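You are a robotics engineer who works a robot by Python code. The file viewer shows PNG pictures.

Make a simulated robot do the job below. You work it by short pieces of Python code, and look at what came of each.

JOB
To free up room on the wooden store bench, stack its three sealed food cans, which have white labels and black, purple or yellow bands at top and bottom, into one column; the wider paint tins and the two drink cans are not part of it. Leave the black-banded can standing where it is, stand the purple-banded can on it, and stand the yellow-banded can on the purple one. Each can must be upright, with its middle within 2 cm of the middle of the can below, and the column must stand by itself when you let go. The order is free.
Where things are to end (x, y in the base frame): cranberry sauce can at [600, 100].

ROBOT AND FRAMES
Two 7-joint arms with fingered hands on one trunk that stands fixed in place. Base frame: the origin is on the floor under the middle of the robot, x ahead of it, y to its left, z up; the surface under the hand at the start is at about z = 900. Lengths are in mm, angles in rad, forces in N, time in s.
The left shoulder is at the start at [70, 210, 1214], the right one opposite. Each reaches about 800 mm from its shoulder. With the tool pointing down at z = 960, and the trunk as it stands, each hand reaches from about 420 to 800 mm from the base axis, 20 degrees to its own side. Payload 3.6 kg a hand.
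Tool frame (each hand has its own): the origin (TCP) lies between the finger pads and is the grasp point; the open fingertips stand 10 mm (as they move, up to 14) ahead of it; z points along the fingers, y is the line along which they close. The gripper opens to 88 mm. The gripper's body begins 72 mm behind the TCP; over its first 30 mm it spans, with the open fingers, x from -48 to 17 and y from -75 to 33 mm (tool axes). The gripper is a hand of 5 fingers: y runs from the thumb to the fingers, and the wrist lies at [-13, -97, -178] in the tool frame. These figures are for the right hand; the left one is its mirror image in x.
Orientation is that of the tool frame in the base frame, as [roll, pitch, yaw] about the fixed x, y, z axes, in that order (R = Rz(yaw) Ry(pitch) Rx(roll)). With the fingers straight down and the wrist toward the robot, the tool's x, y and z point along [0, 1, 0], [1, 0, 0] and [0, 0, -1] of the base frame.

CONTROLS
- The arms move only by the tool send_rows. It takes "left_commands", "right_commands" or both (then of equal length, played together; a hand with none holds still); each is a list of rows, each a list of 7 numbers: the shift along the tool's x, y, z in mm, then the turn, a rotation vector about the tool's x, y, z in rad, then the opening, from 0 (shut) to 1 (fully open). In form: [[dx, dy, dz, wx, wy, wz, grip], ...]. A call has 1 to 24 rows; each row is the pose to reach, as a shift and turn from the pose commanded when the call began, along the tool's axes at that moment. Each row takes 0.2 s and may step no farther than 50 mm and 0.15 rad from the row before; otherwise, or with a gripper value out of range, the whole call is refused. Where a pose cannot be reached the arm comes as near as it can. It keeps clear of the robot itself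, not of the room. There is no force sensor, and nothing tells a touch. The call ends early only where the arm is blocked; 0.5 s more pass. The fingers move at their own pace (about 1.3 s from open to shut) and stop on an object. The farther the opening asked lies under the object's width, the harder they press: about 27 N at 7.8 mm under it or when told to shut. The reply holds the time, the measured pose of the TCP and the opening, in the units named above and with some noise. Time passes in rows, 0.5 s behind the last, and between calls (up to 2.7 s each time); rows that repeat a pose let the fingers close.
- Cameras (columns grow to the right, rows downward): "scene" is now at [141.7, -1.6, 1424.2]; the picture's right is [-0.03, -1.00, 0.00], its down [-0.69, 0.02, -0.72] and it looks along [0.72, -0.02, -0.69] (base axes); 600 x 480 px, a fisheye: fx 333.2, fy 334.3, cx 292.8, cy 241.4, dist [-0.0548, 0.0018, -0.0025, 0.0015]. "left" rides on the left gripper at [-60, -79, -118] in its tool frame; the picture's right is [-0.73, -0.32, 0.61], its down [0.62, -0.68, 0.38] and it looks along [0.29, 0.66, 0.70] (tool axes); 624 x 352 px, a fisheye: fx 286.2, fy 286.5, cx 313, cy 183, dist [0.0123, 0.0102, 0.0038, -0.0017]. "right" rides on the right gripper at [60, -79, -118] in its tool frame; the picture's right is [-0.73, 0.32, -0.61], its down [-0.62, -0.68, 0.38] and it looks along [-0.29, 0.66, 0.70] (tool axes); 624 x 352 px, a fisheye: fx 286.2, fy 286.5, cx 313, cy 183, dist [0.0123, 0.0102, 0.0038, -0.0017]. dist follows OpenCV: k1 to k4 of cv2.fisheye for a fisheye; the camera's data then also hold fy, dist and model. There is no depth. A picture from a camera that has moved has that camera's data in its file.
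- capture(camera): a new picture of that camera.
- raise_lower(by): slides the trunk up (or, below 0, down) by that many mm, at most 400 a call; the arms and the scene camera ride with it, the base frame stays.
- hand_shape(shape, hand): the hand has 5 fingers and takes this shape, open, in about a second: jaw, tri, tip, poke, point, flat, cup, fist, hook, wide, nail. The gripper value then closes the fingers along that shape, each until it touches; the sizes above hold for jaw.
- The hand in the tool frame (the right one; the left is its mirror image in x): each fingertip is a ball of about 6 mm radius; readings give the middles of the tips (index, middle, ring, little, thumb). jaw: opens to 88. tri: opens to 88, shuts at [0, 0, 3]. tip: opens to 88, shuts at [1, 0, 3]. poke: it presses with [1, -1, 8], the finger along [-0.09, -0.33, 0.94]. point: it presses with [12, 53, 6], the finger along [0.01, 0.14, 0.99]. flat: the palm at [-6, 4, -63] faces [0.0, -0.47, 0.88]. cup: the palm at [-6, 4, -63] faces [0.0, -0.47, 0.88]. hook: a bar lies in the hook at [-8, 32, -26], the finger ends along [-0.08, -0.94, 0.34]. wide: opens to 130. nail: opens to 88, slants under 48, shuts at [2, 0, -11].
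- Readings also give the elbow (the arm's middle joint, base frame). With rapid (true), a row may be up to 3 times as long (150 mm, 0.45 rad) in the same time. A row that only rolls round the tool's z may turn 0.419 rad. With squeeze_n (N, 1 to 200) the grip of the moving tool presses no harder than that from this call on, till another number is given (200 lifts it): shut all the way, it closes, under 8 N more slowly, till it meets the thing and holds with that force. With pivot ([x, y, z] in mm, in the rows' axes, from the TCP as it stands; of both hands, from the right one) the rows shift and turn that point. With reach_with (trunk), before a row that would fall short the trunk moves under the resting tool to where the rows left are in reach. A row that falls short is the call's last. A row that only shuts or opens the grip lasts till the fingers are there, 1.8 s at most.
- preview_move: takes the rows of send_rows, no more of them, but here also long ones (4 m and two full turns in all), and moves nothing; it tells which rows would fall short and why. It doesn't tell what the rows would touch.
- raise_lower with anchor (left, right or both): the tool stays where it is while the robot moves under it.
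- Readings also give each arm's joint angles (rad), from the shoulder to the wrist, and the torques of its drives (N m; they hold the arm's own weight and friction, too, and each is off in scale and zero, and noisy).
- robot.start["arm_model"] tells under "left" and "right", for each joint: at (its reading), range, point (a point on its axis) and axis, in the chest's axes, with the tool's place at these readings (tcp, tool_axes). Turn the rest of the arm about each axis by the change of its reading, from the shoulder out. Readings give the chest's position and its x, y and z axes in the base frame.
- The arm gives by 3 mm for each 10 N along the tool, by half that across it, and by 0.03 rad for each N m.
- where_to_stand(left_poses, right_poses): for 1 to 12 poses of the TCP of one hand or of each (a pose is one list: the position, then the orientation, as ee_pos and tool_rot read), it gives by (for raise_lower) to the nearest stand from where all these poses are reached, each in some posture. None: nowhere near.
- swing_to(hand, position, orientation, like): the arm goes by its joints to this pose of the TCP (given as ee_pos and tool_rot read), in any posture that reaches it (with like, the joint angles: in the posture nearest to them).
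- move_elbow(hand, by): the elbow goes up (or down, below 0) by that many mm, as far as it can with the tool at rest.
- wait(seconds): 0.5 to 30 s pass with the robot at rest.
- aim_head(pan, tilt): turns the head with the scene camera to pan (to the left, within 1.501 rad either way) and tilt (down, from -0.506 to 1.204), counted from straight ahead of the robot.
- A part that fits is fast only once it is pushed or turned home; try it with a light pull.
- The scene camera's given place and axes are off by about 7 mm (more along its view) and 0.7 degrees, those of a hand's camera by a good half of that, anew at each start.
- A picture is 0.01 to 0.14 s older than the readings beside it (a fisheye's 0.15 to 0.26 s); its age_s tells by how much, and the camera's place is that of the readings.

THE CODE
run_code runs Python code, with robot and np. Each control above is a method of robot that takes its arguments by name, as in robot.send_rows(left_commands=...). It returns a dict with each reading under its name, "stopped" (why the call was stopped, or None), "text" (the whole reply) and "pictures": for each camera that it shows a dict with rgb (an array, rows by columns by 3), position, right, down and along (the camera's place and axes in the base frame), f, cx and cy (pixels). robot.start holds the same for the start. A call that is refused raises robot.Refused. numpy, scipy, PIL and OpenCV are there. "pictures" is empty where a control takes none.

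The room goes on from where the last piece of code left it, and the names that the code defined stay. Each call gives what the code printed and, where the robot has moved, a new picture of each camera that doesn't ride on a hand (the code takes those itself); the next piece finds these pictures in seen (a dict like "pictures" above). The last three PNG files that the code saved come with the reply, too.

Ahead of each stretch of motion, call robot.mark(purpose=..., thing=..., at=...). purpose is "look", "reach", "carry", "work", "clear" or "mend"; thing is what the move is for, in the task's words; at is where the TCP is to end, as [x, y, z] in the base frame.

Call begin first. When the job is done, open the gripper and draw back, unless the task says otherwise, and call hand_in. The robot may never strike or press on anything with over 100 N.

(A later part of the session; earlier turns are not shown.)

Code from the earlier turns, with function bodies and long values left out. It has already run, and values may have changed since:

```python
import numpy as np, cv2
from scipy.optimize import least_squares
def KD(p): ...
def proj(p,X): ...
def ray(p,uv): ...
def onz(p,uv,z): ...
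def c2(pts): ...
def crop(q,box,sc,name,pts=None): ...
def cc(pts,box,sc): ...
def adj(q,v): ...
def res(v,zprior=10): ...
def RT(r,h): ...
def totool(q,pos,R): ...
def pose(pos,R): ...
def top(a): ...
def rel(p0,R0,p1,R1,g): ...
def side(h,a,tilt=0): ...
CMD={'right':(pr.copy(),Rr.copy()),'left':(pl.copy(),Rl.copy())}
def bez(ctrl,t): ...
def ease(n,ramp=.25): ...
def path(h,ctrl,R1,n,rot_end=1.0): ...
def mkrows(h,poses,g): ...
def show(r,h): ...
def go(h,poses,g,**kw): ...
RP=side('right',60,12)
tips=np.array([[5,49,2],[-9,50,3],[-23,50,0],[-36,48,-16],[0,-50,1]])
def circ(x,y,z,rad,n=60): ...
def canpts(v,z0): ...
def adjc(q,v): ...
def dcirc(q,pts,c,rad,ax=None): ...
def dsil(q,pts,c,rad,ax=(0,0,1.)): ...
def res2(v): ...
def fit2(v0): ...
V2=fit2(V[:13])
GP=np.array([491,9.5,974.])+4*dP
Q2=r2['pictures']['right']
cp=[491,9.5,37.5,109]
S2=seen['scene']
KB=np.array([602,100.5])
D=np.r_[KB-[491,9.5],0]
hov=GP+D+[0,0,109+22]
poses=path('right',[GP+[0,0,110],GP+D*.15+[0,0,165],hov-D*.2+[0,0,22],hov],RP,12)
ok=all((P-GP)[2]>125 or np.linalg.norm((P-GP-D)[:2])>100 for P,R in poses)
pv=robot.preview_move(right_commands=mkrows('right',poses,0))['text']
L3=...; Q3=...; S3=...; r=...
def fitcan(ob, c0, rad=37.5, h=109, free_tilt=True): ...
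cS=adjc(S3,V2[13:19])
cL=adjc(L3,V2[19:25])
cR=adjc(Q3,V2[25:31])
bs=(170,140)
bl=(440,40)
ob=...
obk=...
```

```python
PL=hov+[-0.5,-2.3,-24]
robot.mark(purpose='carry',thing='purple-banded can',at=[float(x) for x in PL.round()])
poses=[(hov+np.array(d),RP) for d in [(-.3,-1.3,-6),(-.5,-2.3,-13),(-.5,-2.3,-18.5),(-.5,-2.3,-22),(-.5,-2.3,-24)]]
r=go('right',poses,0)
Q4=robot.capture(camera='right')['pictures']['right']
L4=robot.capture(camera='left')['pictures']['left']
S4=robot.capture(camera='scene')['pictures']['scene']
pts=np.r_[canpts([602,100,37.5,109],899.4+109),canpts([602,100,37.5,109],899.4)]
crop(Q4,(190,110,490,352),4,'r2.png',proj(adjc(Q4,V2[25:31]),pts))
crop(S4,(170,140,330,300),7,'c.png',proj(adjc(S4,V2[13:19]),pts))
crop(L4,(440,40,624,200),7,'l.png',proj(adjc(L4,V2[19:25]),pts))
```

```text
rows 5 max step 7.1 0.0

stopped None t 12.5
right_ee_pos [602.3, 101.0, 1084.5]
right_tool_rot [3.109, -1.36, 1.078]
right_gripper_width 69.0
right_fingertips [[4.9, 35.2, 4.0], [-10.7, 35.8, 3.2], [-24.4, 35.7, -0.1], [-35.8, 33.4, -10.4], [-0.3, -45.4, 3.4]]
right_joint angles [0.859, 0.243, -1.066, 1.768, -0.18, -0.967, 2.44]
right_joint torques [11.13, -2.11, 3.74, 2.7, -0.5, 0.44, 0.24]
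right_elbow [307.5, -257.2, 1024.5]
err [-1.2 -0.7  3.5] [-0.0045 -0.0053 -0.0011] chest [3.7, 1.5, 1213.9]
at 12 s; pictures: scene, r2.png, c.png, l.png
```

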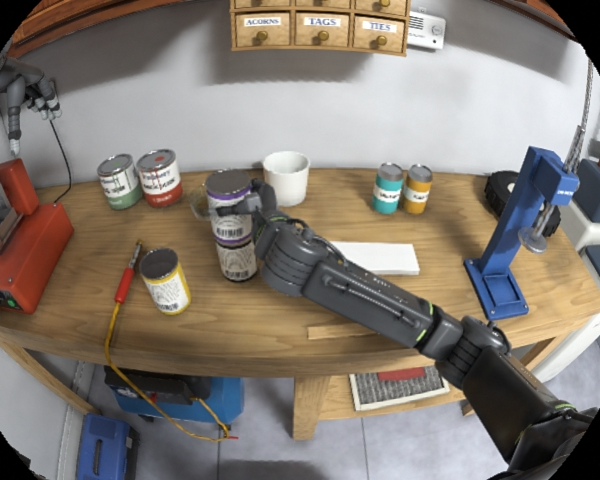

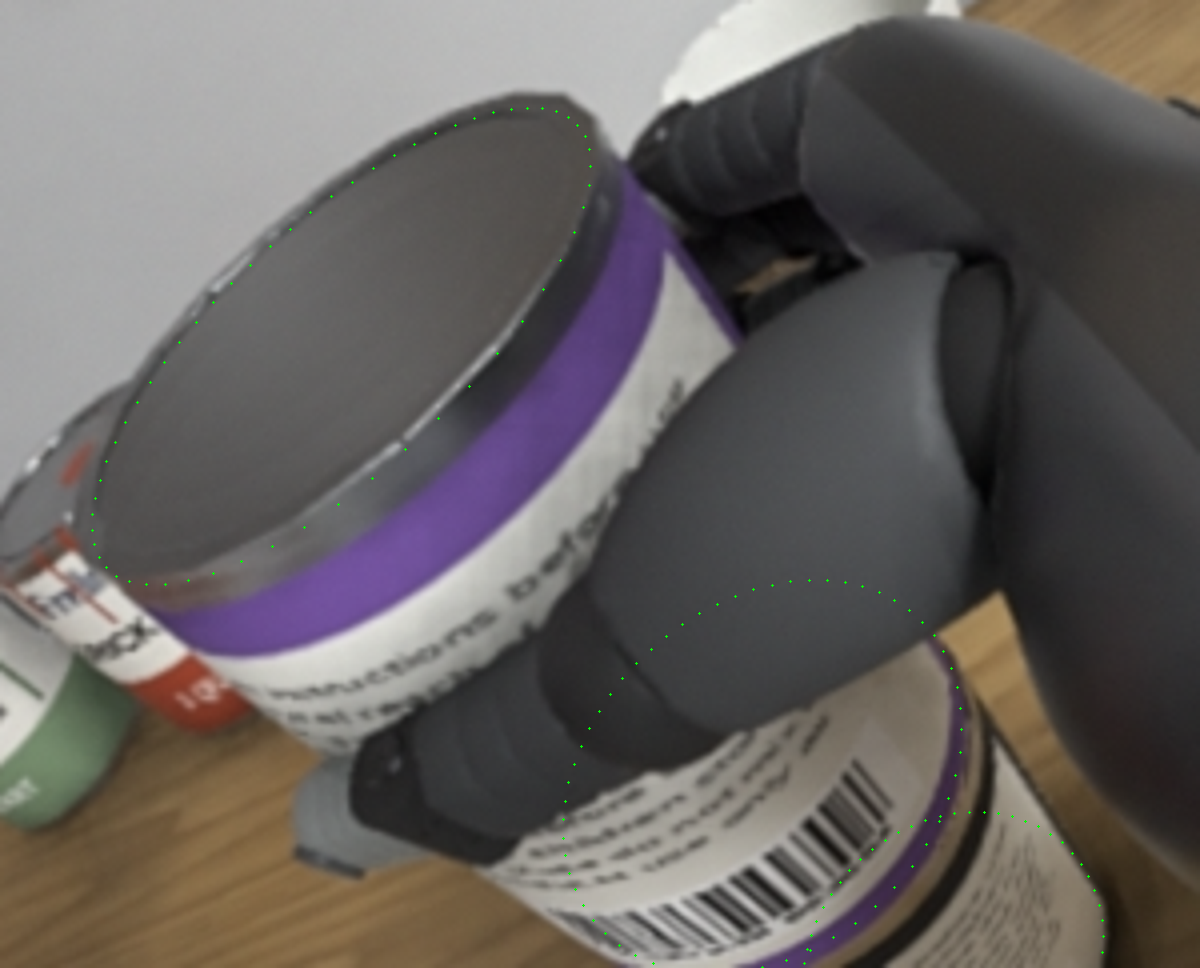

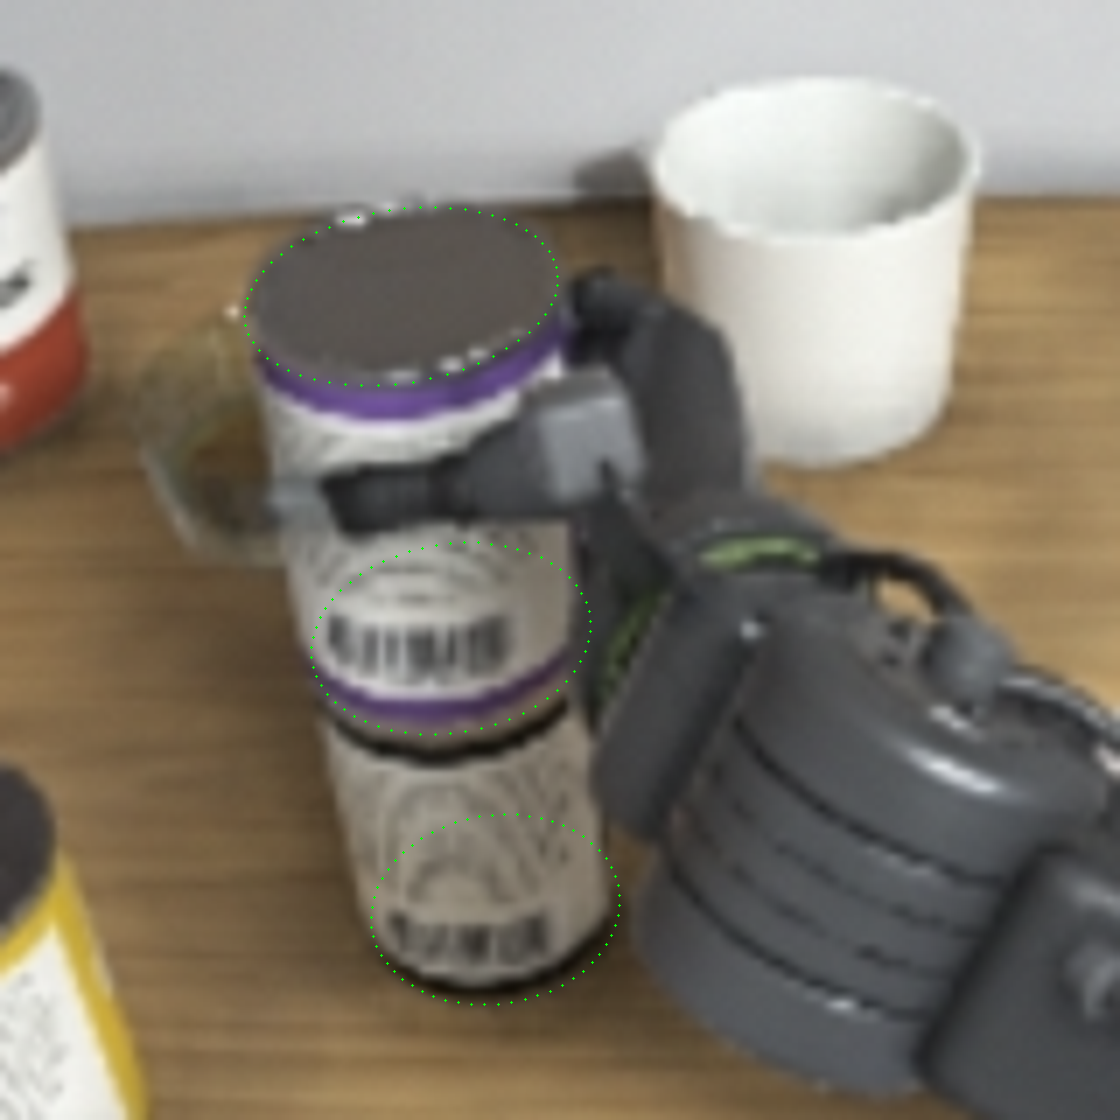

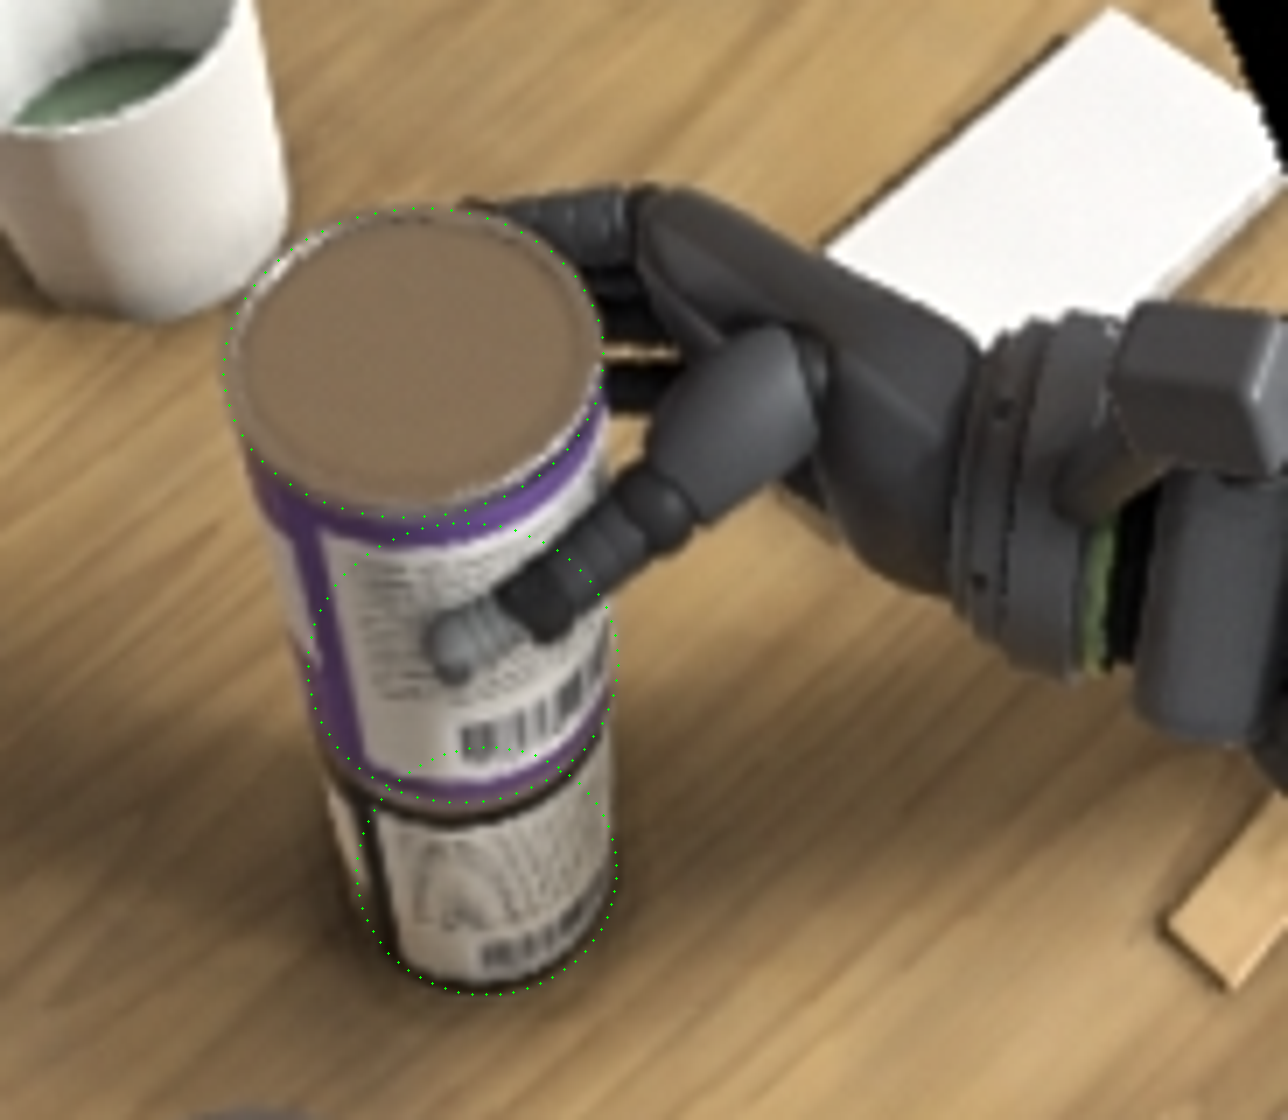

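```python
rest=np.array([525,-85,1110.])
back=path('right',[PL-90*RP[:,2],PL-130*RP[:,2],rest],RP,9)
for P,R in back: print((R.T@(P-PL)).round())
poses=[(PL,RP)]+back
pv=robot.preview_move(right_commands=mkrows('right',poses,1))['text'];print(pv)
```

```text
[ -0.   0. -10.]
[ -0.   0. -31.]
[ -0.   0. -60.]
[ -1.   2. -89.]
[  -2.    4. -117.]
[  -5.    9. -146.]
[  -9.   16. -174.]
[ -12.   22. -193.]
[ -13.   25. -203.]
rows 10 max step 29.0 0.0
every row is in reach
right fingertips at the last pose, as now bent (base frame): [[557.0, -99.0, 1115.0], [556.0, -103.0, 1100.0], [553.0, -108.0, 1087.0], [544.0, -117.0, 1078.0], [487.0, -61.0, 1110.0]]
at 12 s; pictures: scene
```

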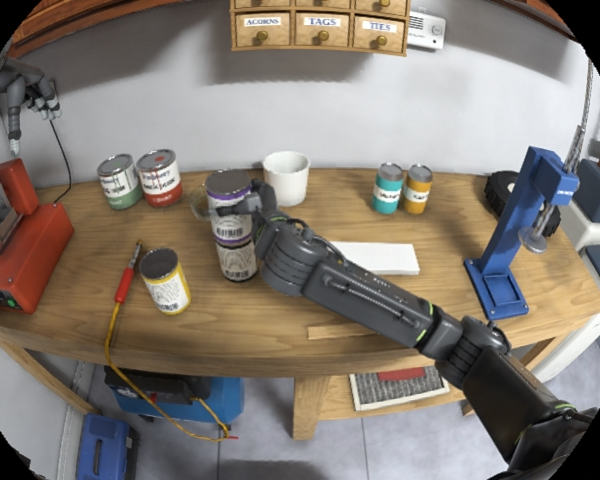

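```python
robot.mark(purpose='clear',thing='purple-banded can',at=[float(x) for x in rest])
r=go('right',poses,1)
Q5=robot.capture(camera='right')['pictures']['right']
L5=robot.capture(camera='left')['pictures']['left']
S5=robot.capture(camera='scene')['pictures']['scene']
pts=np.r_[canpts([602,100,37.5,109],899.4+109),canpts([602,100,37.5,109],899.4),canpts(V2[8:12],V2[12])]
crop(Q5,(60,110,360,352),4,'r2.png',proj(adjc(Q5,V2[25:31]),pts))
crop(S5,(130,150,290,320),7,'c.png',proj(adjc(S5,V2[13:19]),pts))
CMD['left']=RT(r,'left');print(CMD['left'][0])
```

```text
rows 10 max step 29.0 0.0

stopped None t 16.5
right_ee_pos [524.6, -84.4, 1110.6]
right_tool_rot [3.135, -1.359, 1.052]
right_gripper_width 83.4
right_fingertips [[5.0, 48.7, 1.6], [-10.1, 50.3, 4.3], [-24.0, 49.9, -0.3], [-36.1, 48.4, -16.7], [0.4, -49.8, 0.6]]
right_joint angles [0.686, 0.918, -0.88, 2.327, 0.049, -0.888, 2.501]
right_joint torques [8.56, 3.37, 4.49, 1.5, -0.5, 0.38, 0.08]
right_elbow [214.1, -438.0, 1069.8]
err [-0.4  0.6  0.6] [-0.0027 -0.     -0.0016] chest [1.4, 0.4, 1214.1]
[ 468.1  324.3 1312.1]
at 16 s; pictures: scene, r2.png, c.png
```

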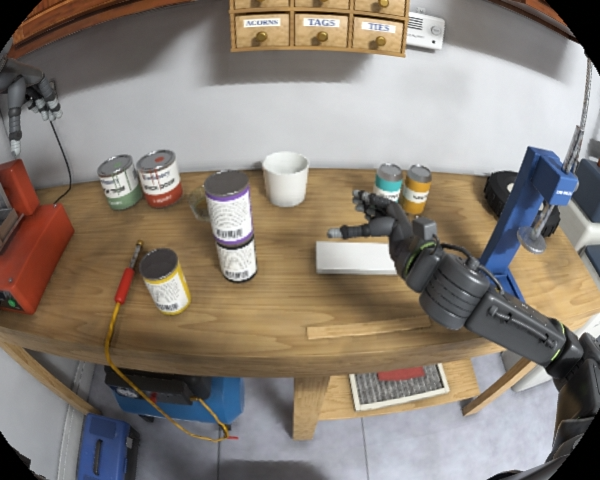

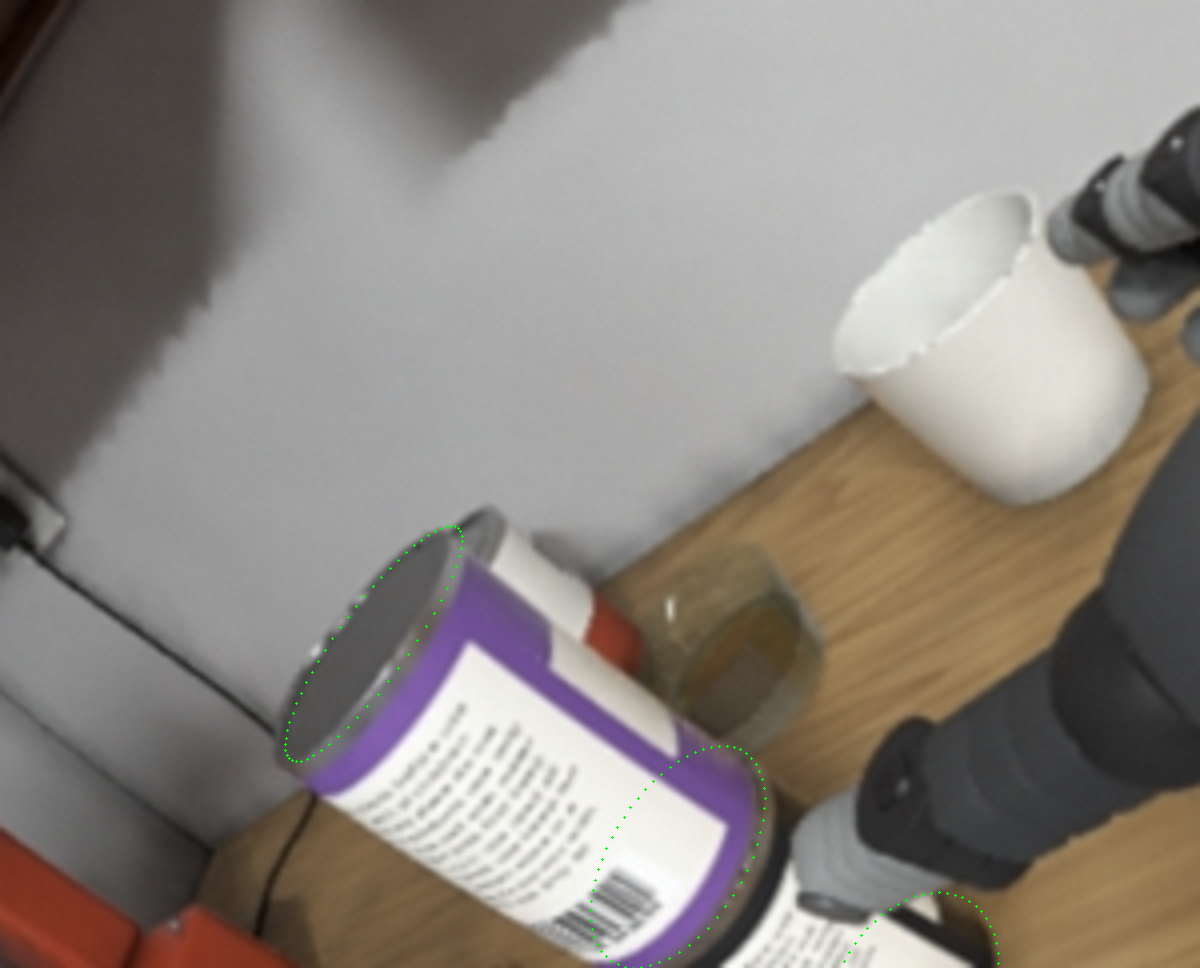

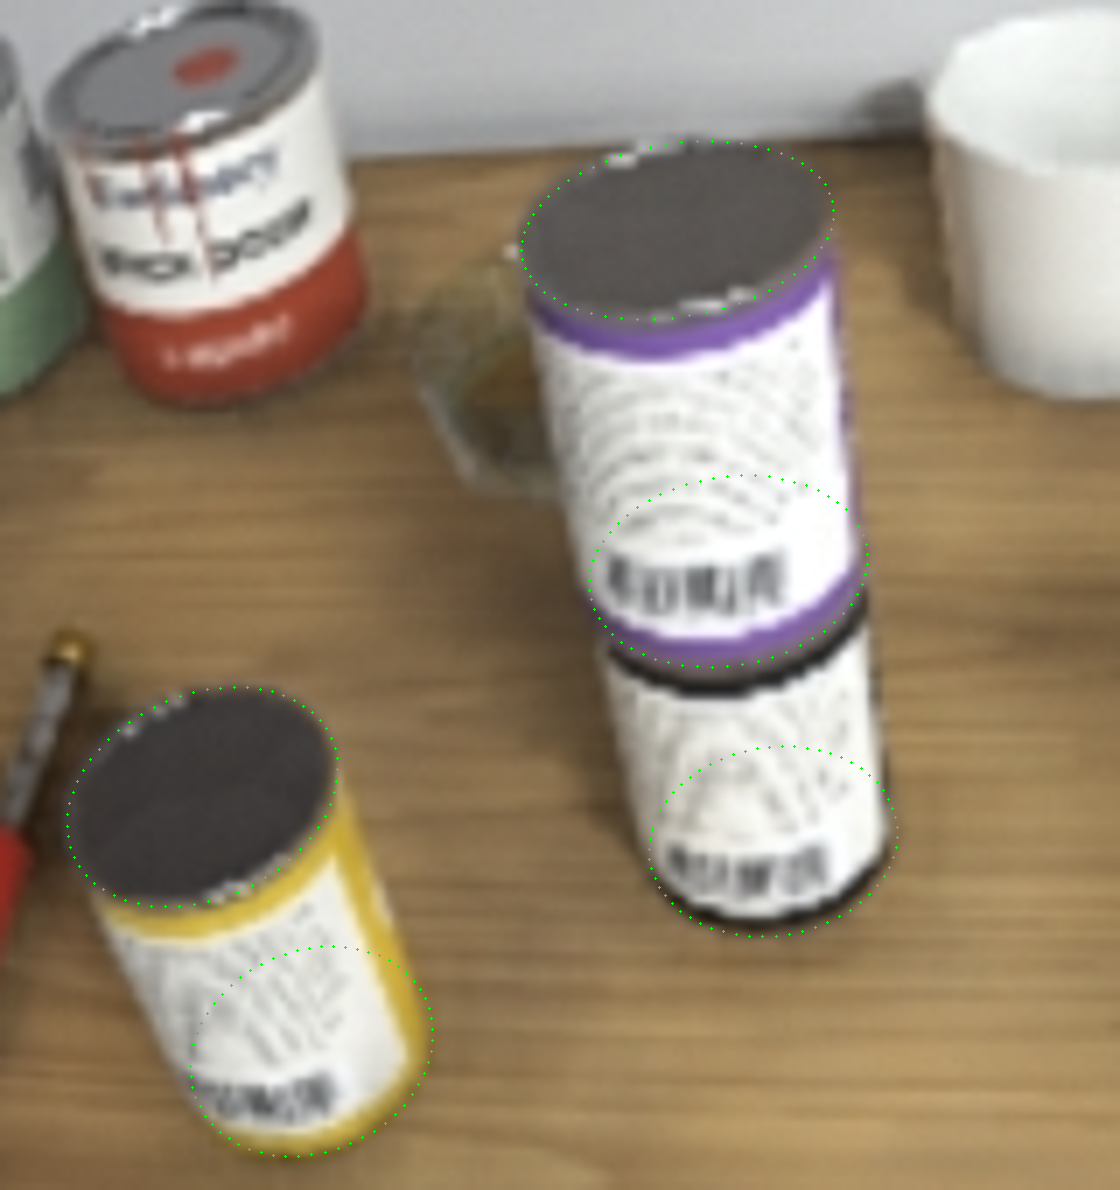

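```python
def planL(a,tilt,verbose=False):
    RY=side('left',a,tilt);dY=np.array([np.cos(np.radians(a)),np.sin(np.radians(a)),0])
    GY=np.array([521.5,230.5,974.])+4*dY
    preY=GY-85*RY[:,2]
    poses=path('left',[(545,325,1200),(505,315,1060),preY-25*RY[:,2],preY],RY,16)
    DY=np.array([80.5,-130.5,0])
    ex=[(GY,RY),(GY+[0,0,120],RY),(GY+DY*.25+[0,0,225],RY),(GY+DY+[0,0,240],RY),(GY+DY+[0,0,218],RY),(GY+DY+[0,0,218]-100*RY[:,2],RY)]
    print(a,tilt,robot.preview_move(left_commands=mkrows('left',poses+ex,1))['text'].split('\n')[0])
    if verbose:
        for P,R in poses:
            W=P+R@[13,-97,-178];T=P+(tips*[-1,1,1])@R.T
            print(P.round(),W.round(),round(np.linalg.norm(W-[70,210,1214])),np.hypot(T[:,0]-521.5,T[:,1]-230.5).min().round(),T[:,2].min().round())
        mkrows('left',poses,1)
    return RY,dY,GY,preY,poses
for a in (-30,-40,-50): planL(a,12,a==-40)
```

```text
rows 22 max step 120.0 0.132
-30 12 left hand would fall short: row 19, 22 (row 19: the arm would meet the robot's body; short by 5.0 mm and 0.0 rad; another posture of the arm reaches the last pose; with reach_with the robot looks for a place from which the rows are in reach)
rows 22 max step 120.0 0.125
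-40 12 left hand would fall short: row 22 (row 22: the arm would meet the robot's body; short by 41.0 mm and 0.0 rad; another posture of the arm reaches the last pose; with reach_with the robot looks for a place from which the rows are in reach)
[ 472.  324. 1306.] [ 373.  341. 1483.] 426 90.0 1304.0
[ 479.  324. 1295.] [ 375.  346. 1469.] 420 91.0 1293.0
[ 487.  324. 1279.] [ 377.  353. 1447.] 411 94.0 1275.0
[ 496.  324. 1256.] [ 377.  362. 1416.] 398 98.0 1250.0
[ 503.  323. 1229.] [ 374.  369. 1380.] 381 102.0 1223.0
[ 507.  322. 1202.] [ 368.  375. 1342.] 364 99.0 1195.0
[ 508.  320. 1175.] [ 360.  378. 1302.] 347 93.0 1167.0
[ 506.  318. 1148.] [ 349.  379. 1262.] 330 89.0 1140.0
[ 502.  315. 1121.] [ 336.  378. 1221.] 315 86.0 1112.0
[ 495.  312. 1095.] [ 322.  375. 1180.] 303 86.0 1083.0
[ 487.  308. 1069.] [ 306.  368. 1140.] 294 87.0 1053.0
[ 477.  304. 1044.] [ 290.  359. 1100.] 289 90.0 1023.0
[ 468.  298. 1022.] [ 276.  349. 1066.] 289 94.0 997.0
[ 460.  292. 1006.] [ 265.  338. 1040.] 291 97.0 977.0
[458. 286. 995.] [ 261.  328. 1023.] 295 95.0 965.0
[461. 281. 992.] [ 263.  321. 1016.] 298 91.0 960.0
rows 16 max step 27.3 0.125
rows 22 max step 120.0 0.119
-50 12 every row is in reach
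at 16 s; pictures: scene
```

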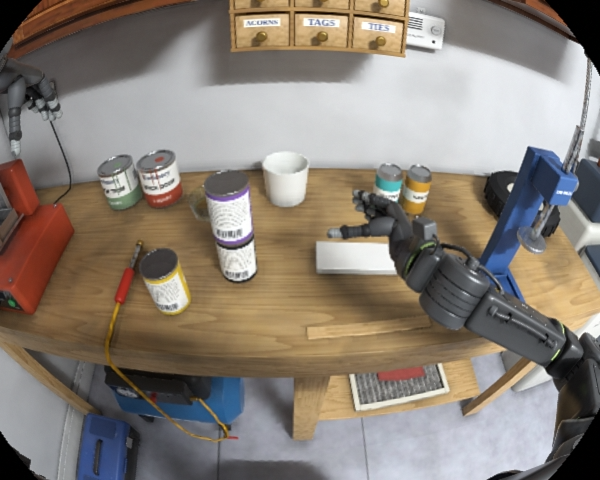

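```python
RY,dY,GY,preY,poses=planL(-52,12,True)
pv=robot.preview_move(left_commands=mkrows('left',poses,1))['text']
if pv.startswith('every'):
    robot.mark(purpose='reach',thing='yellow-banded can',at=[float(x) for x in GY.round()])
    r=go('left',poses,1);rL=r
    L6=robot.capture(camera='left')['pictures']['left']
    S6=robot.capture(camera='scene')['pictures']['scene']
    Pm,Rm=RT(r,'left');TL=Pm+np.array(r['left_fingertips'])@Rm.T
    pts=np.r_[canpts([602,100,37.5,109],899.4+109),canpts([602,100,37.5,109],899.4),canpts(V2[8:12],V2[12]),TL]
    crop(L6,(0,0,624,352),2,'l.png',proj(adjc(L6,V2[19:25]),pts))
    crop(L6,(270,130,520,352),5,'l2.png')
    crop(S6,(60,220,220,350),8,'c.png',proj(adjc(S6,V2[13:19]),pts))
```

```text
rows 22 max step 120.0 0.118
-52 12 every row is in reach
[ 472.  324. 1306.] [ 373.  341. 1483.] 426 89.0 1303.0
[ 478.  324. 1296.] [ 376.  348. 1470.] 422 91.0 1293.0
[ 487.  324. 1279.] [ 380.  356. 1449.] 415 93.0 1276.0
[ 496.  324. 1257.] [ 382.  367. 1419.] 405 96.0 1252.0
[ 503.  323. 1231.] [ 381.  378. 1384.] 392 100.0 1225.0
[ 507.  322. 1204.] [ 377.  387. 1347.] 379 102.0 1198.0
[ 509.  321. 1177.] [ 371.  394. 1308.] 365 98.0 1171.0
[ 508.  320. 1150.] [ 363.  399. 1268.] 353 94.0 1142.0
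[ 505.  318. 1124.] [ 352.  402. 1228.] 342 92.0 1113.0
[ 500.  316. 1097.] [ 340.  404. 1187.] 334 92.0 1084.0
[ 494.  314. 1071.] [ 327.  403. 1146.] 328 92.0 1053.0
[ 486.  312. 1045.] [ 313.  399. 1105.] 327 95.0 1023.0
[ 478.  308. 1023.] [ 300.  394. 1069.] 328 97.0 997.0
[ 472.  304. 1006.] [ 290.  387. 1041.] 331 99.0 977.0
[470. 298. 995.] [ 286.  379. 1023.] 334 95.0 964.0
[473. 293. 992.] [ 287.  372. 1016.] 336 91.0 960.0
rows 16 max step 27.0 0.118
rows 16 max step 27.0 0.118
rows 16 max step 27.0 0.118

stopped None t 20.7
left_ee_pos [472.0, 292.8, 993.9]
left_tool_rot [3.139, 1.359, 2.227]
left_gripper_width 87.7
left_fingertips [[-5.1, 48.0, 1.7], [9.5, 49.7, 3.4], [23.4, 50.1, -0.3], [36.0, 47.2, -15.5], [-0.6, -50.0, 1.3]]
left_joint angles [-0.419, 0.614, 0.274, 2.155, 0.993, -0.391, 1.131]
left_joint torques [2.31, 6.98, 4.39, 4.79, 0.09, 0.75, -0.08]
left_elbow [-3.3, 393.9, 980.4]
err [-0.8 -0.1  2.2] [ 0.0022  0.001  -0.0045] chest [1.3, -1.3, 1217.1]
at 21 s; pictures: scene, l.png, l2.png, c.png
```

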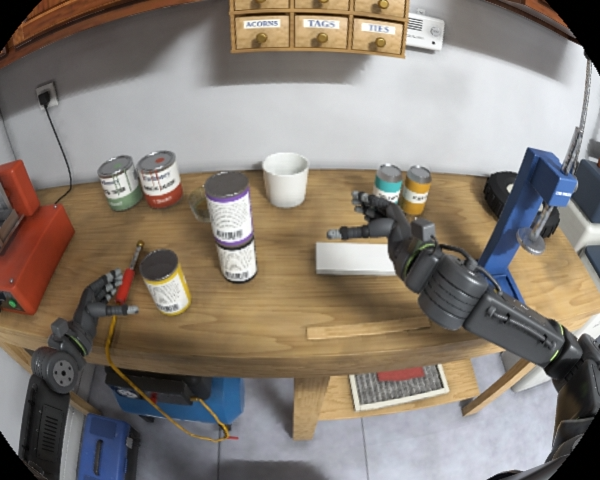

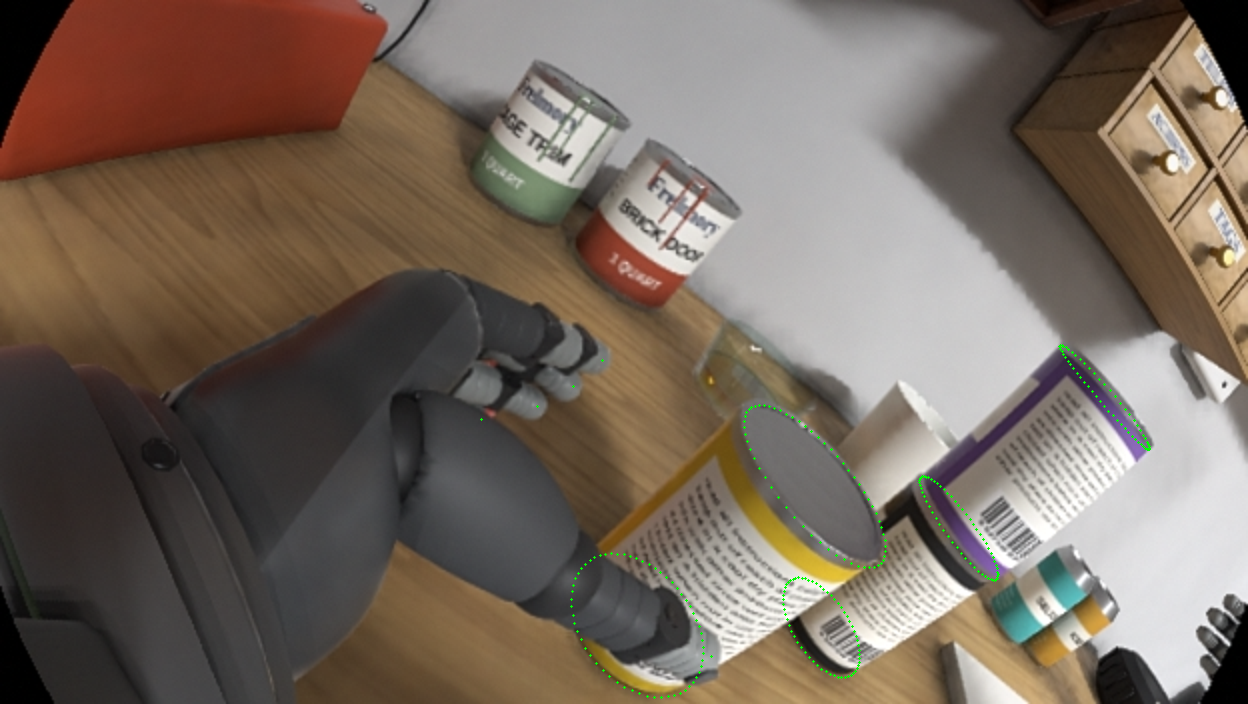

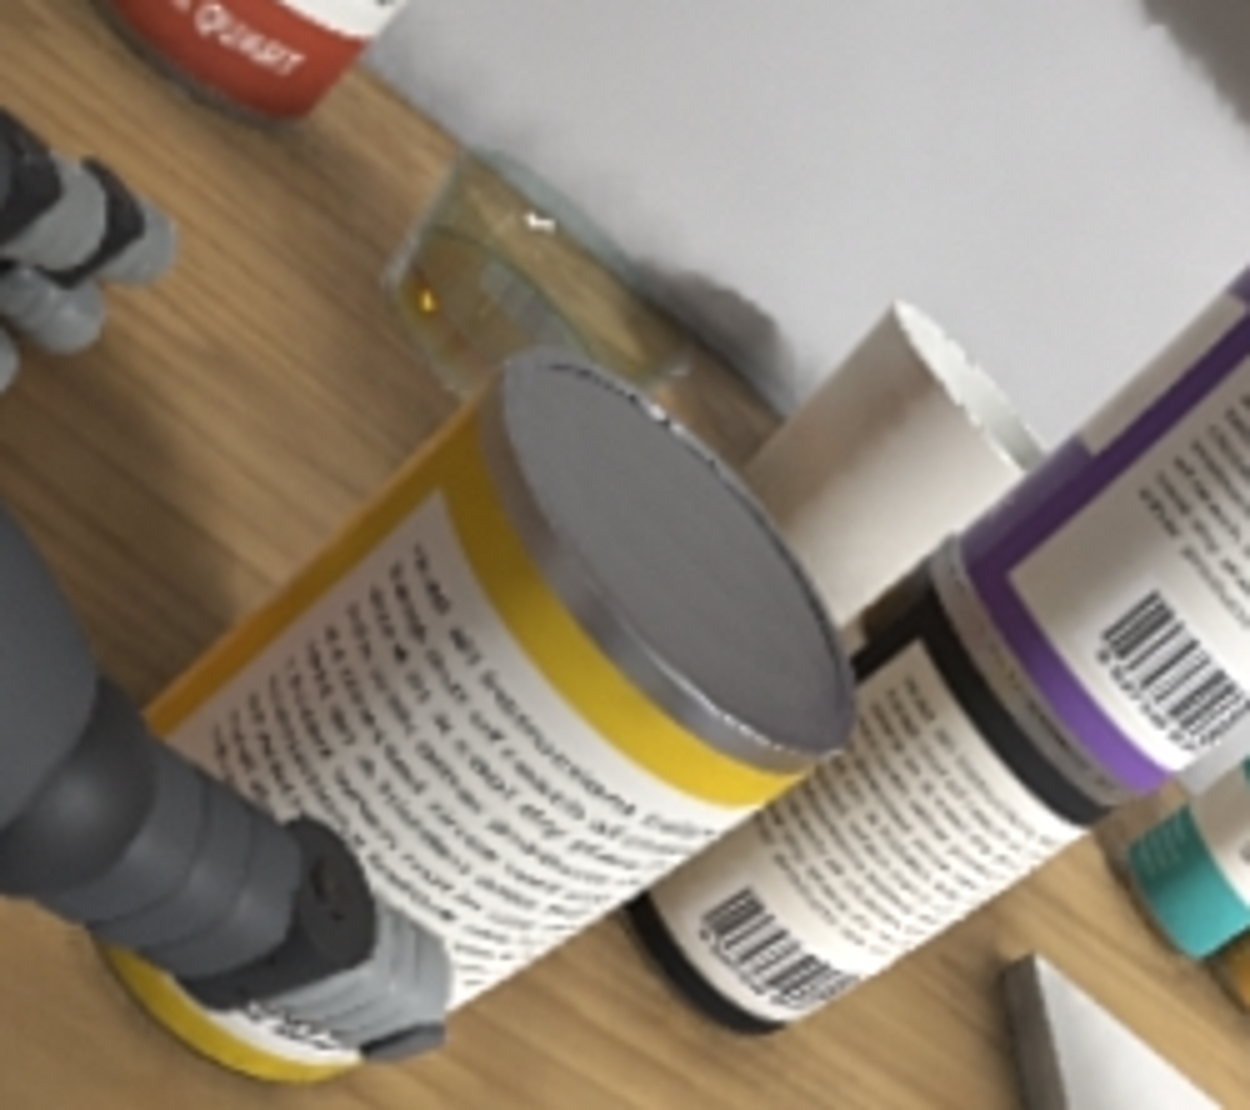

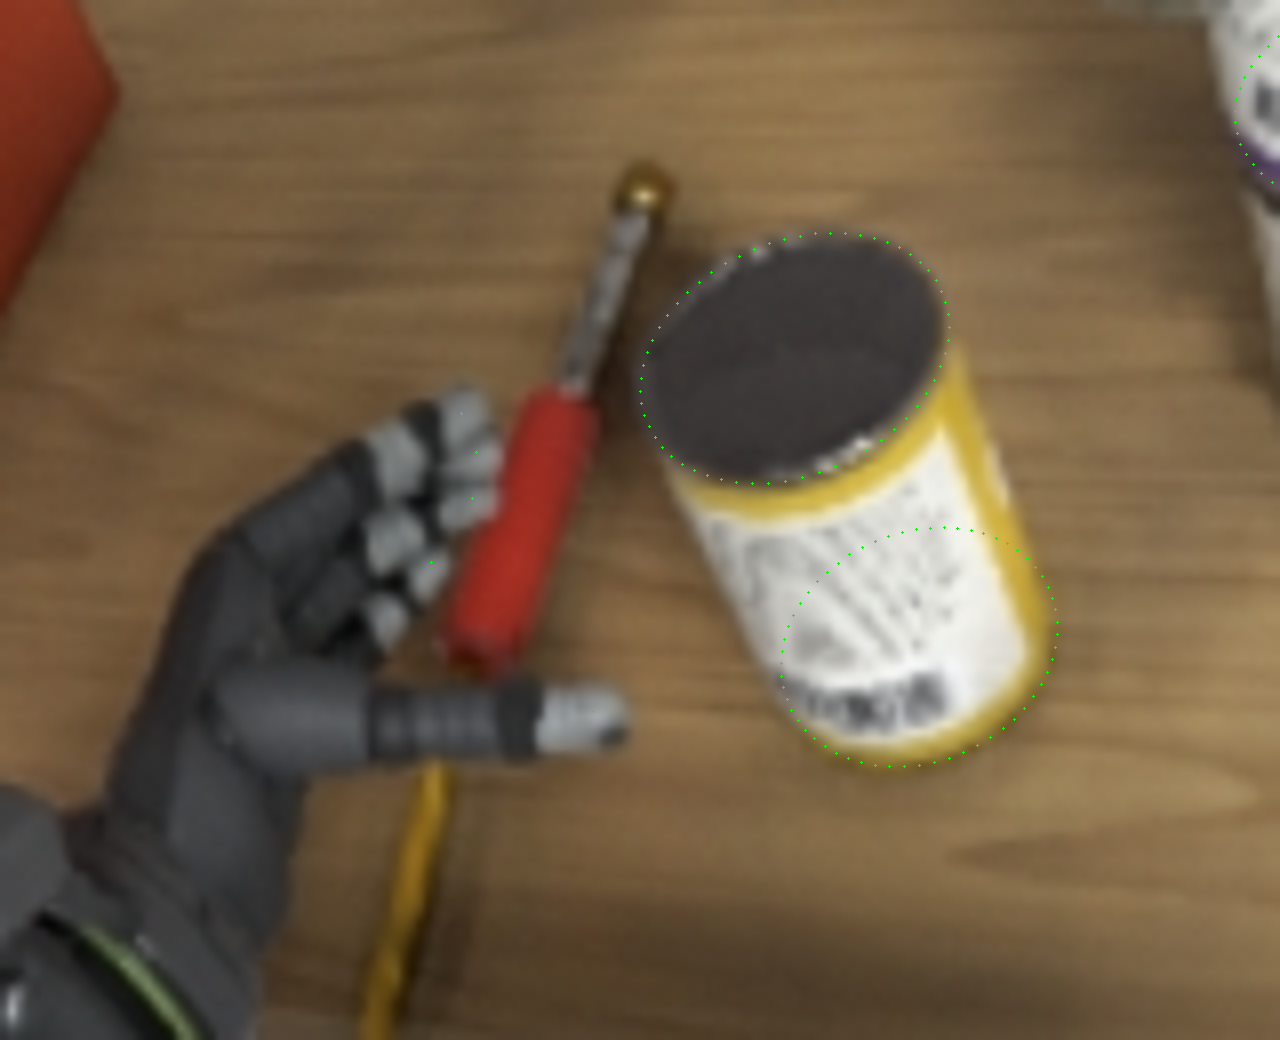

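```python
cL=adjc(L6,V2[19:25]);cS=adjc(S6,V2[13:19]);b2=(270,130);b3=(60,220)
ob=[(cL,'t',cc([(502,375),(540,347),(600,368),(680,425),(760,510),(825,615),(855,700),(840,745),(800,752),(720,715),(640,640),(560,525),(510,430)],b2,5)),
(cL,'b',cc([(105,965),(150,1018),(220,1065),(290,1083),(345,1072)],b2,5)),
(cL,'s',cc([(150,706),(260,600),(380,488),(470,403),(470,997),(600,915),(760,810)],b2,5)),
(cS,'t',cc([(642,385),(665,320),(730,262),(820,235),(900,252),(945,320),(920,395),(850,462),(760,484),(680,460)],b3,8)),
(cS,'b',cc([(810,730),(860,765),(920,768),(990,738),(1045,675)],b3,8))]
vy=fitcan(ob,[521,230,900],free_tilt=False)
obk=[(cL,'b',cc([(628,915),(665,975),(720,1020),(765,1034)],b2,5)),(cL,'t',cc([(945,550),(965,610),(1010,690),(1070,765),(1115,797)],b2,5)),(cL,'s',cc([(800,1017),(930,937),(1080,835),(870,637),(915,583)],b2,5))]
vk=fitcan(obk,[602,100,900],free_tilt=False)
YC=vy[:2]
GY=np.r_[YC,974.]+3*dY
DY=np.r_[np.array([602,100.5])-YC,0]
hovY=GY+DY+[0,0,219+22]
sv=CMD['left'];CMD['left']=(GY,RY)
carry=path('left',[GY+DY*.05+[0,0,150],GY+DY*.15+[0,0,300],hovY-DY*.2+[0,0,25],hovY],RY,15)
CMD['left']=sv
for P,R in carry: print((P-GY).round(),np.linalg.norm((P-GY-DY)[:2]).round())
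print(robot.preview_move(left_commands=mkrows('left',[(GY,RY)]+carry+[(hovY-[0,0,24],RY),(hovY-[0,0,24]-110*RY[:,2],RY)],1))['text'])
```

```text
foot [523.4 232.7 899.5] top [ 523.4  232.7 1008.5] lean deg [ 0. -0.] rms 0.69
foot [610.7  92.6 894.9] top [ 610.7   92.6 1003.9] lean deg [-0. -0.] rms 0.84
[ 0. -0.  8.] 153.0
[ 1. -1. 23.] 153.0
[ 1. -2. 44.] 151.0
[ 3. -4. 72.] 149.0
[  4.  -7. 102.] 145.0
[  7. -11. 132.] 141.0
[ 10. -17. 162.] 134.0
[ 14. -24. 190.] 125.0
[ 21. -35. 217.] 113.0
[ 31. -51. 241.] 94.0
[ 44. -74. 256.] 68.0
[ 58. -98. 258.] 40.0
[  69. -115.  252.] 20.0
[  75. -127.  246.] 6.0
[  79. -132.  241.] 0.0
rows 18 max step 110.0 0.0
every row is in reach
left fingertips at the last pose, as now bent (base frame): [[576.0, 210.0, 1219.0], [576.0, 212.0, 1205.0], [573.0, 216.0, 1192.0], [560.0, 230.0, 1182.0], [497.0, 150.0, 1214.0]]
at 21 s; pictures: scene
```

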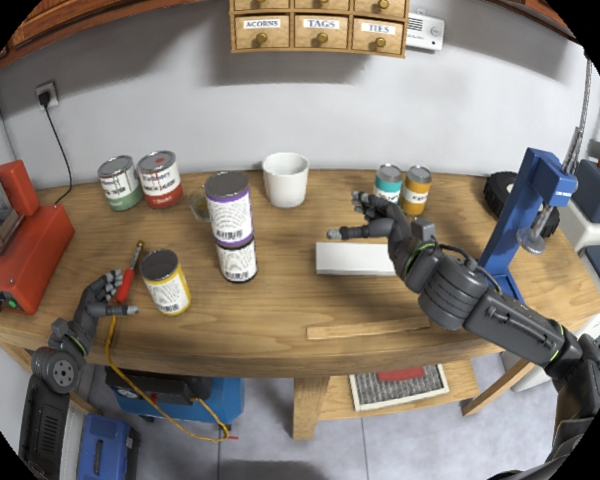

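```python
YC=np.array([523,232.])
GY=np.r_[YC,973.]+3*dY
robot.mark(purpose='reach',thing='yellow-banded can',at=[float(x) for x in GY.round()])
poses=path('left',[GY-45*RY[:,2],GY],RY,6)
r=go('left',poses+[(GY,RY)],[1]*6+[0]);rGY=r
L7=robot.capture(camera='left')['pictures']['left']
S7=robot.capture(camera='scene')['pictures']['scene']
pts=np.r_[canpts([602,100,37.5,109],899.4+109),canpts([602,100,37.5,109],899.4),canpts([523,232,37.5,109],899.4)]
crop(L7,(0,0,624,352),2,'l.png',proj(adjc(L7,V2[19:25]),pts))
crop(S7,(80,220,240,350),8,'c.png',proj(adjc(S7,V2[13:19]),pts))
```

```text
rows 7 max step 17.3 0.0

stopped None t 24.0
left_ee_pos [524.0, 230.2, 974.3]
left_tool_rot [3.109, 1.359, 2.197]
left_gripper_width 68.7
left_fingertips [[-5.0, 35.5, 2.9], [9.9, 37.0, 3.3], [22.2, 37.6, -0.9], [36.3, 34.7, -10.4], [0.2, -42.9, 2.5]]
left_joint angles [-0.161, 0.391, 0.087, 2.056, 0.719, -0.503, 1.15]
left_joint torques [4.15, 4.43, 2.2, 4.89, 0.13, 0.62, -0.04]
left_elbow [53.0, 327.9, 932.1]
err [-0.8  0.6  1.3] [ 0.006  -0.004  -0.0051] chest [1.3, -1.5, 1217.1]
at 24 s; pictures: scene, l.png, c.png
```

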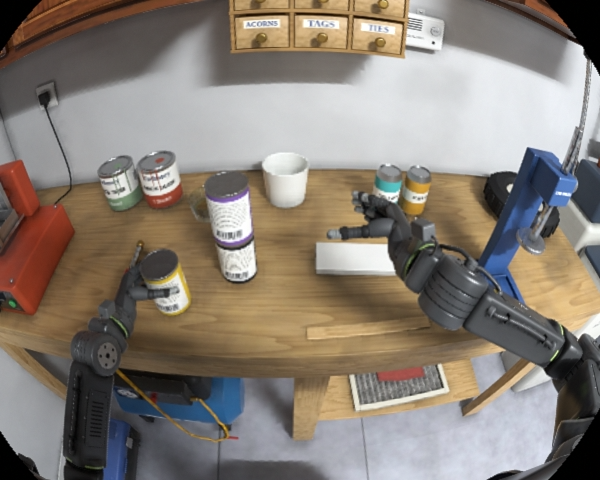

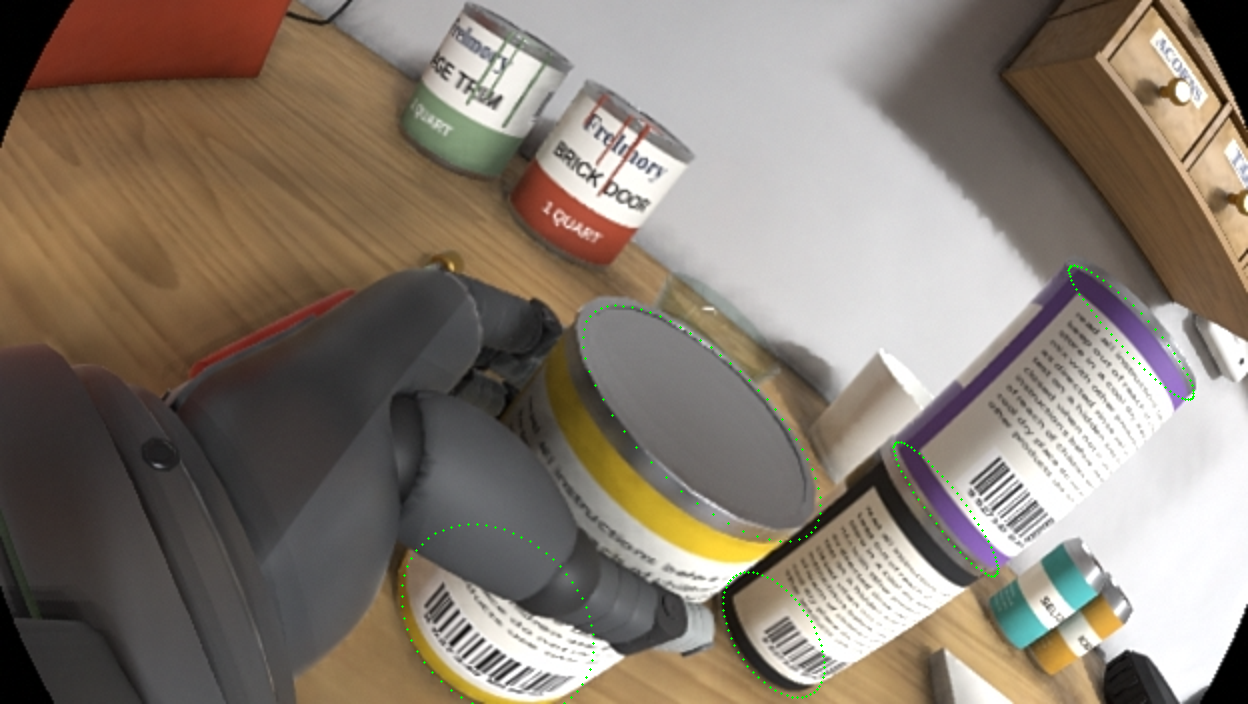

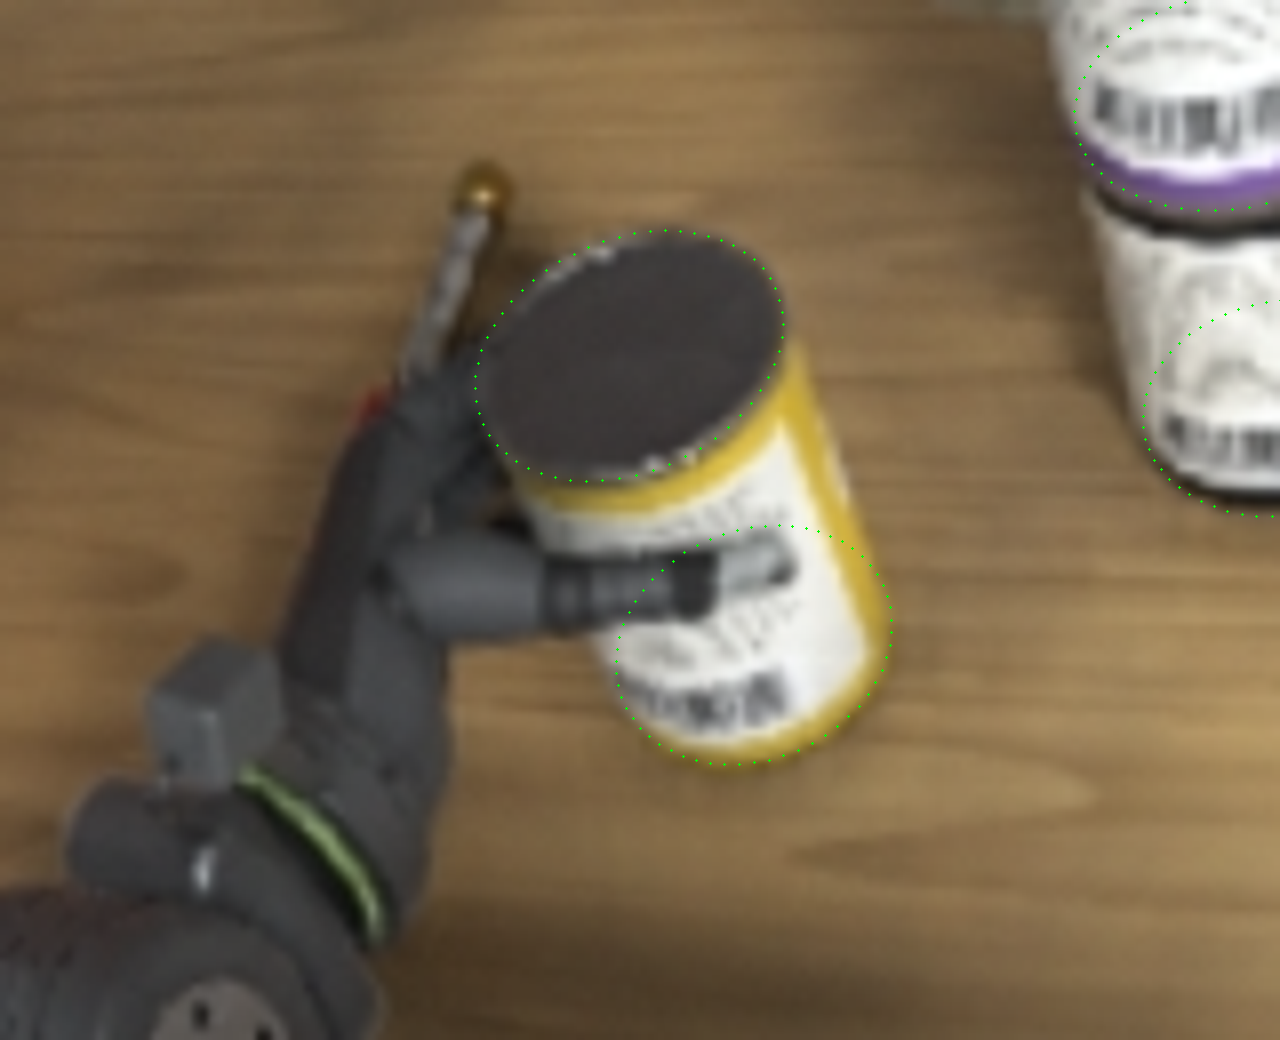

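```python
DY=np.r_[np.array([602,100.5])-YC,0]
hovY=GY+DY+[0,0,219+23]
carry=path('left',[GY+DY*.05+[0,0,150],GY+DY*.1+[0,0,305],hovY-DY*.2+[0,0,25],hovY],RY,15)
ok=all((P-GY)[2]>236 or np.linalg.norm((P-GY-DY)[:2])>105 for P,R in carry)
pv=robot.preview_move(left_commands=mkrows('left',carry,0))['text'];print(ok,pv)
if ok and pv.startswith('every'):
    robot.mark(purpose='carry',thing='yellow-banded can',at=[float(x) for x in (GY+DY+[0,0,219]).round()])
    r=go('left',carry,0);rHY=r
    Q8=robot.capture(camera='right')['pictures']['right']
    L8=robot.capture(camera='left')['pictures']['left']
    S8=robot.capture(camera='scene')['pictures']['scene']
    pts=np.r_[canpts([602,100.5,37.5,109],899.4+242),canpts([602,100,37.5,109],899.4+109)]
    crop(Q8,(20,130,260,352),5,'r2.png',proj(adjc(Q8,V2[25:31]),pts))
    crop(S8,(150,80,310,260),7,'c.png',proj(adjc(S8,V2[13:19]),pts))
    crop(L8,(140,130,440,352),4,'l.png',proj(adjc(L8,V2[19:25]),pts))
```

```text
rows 15 max step 30.4 0.0
True every row is in reach
left fingertips at the last pose, as now bent (base frame): [[633.0, 116.0, 1220.0], [632.0, 119.0, 1206.0], [628.0, 123.0, 1193.0], [619.0, 132.0, 1182.0], [570.0, 68.0, 1214.0]]
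rows 15 max step 30.4 0.0

stopped None t 27.5
left_ee_pos [601.7, 96.8, 1214.5]
left_tool_rot [3.109, 1.361, 2.199]
left_gripper_width 68.3
left_fingertips [[-3.5, 36.1, 2.5], [10.0, 36.3, 4.4], [23.9, 36.8, 0.2], [35.7, 34.6, -10.1], [0.6, -43.3, 2.5]]
left_joint angles [0.742, 0.403, -0.4, 2.11, 0.274, -1.225, 1.881]
left_joint torques [13.37, 1.07, 5.07, 4.26, -0.67, 1.64, 0.06]
left_elbow [280.6, 319.5, 1020.9]
err [-2.1 -1.3 -0.5] [ 0.0044 -0.0052 -0.0031] chest [4.3, -0.7, 1213.5]
at 28 s; pictures: scene, r2.png, c.png, l.png
```

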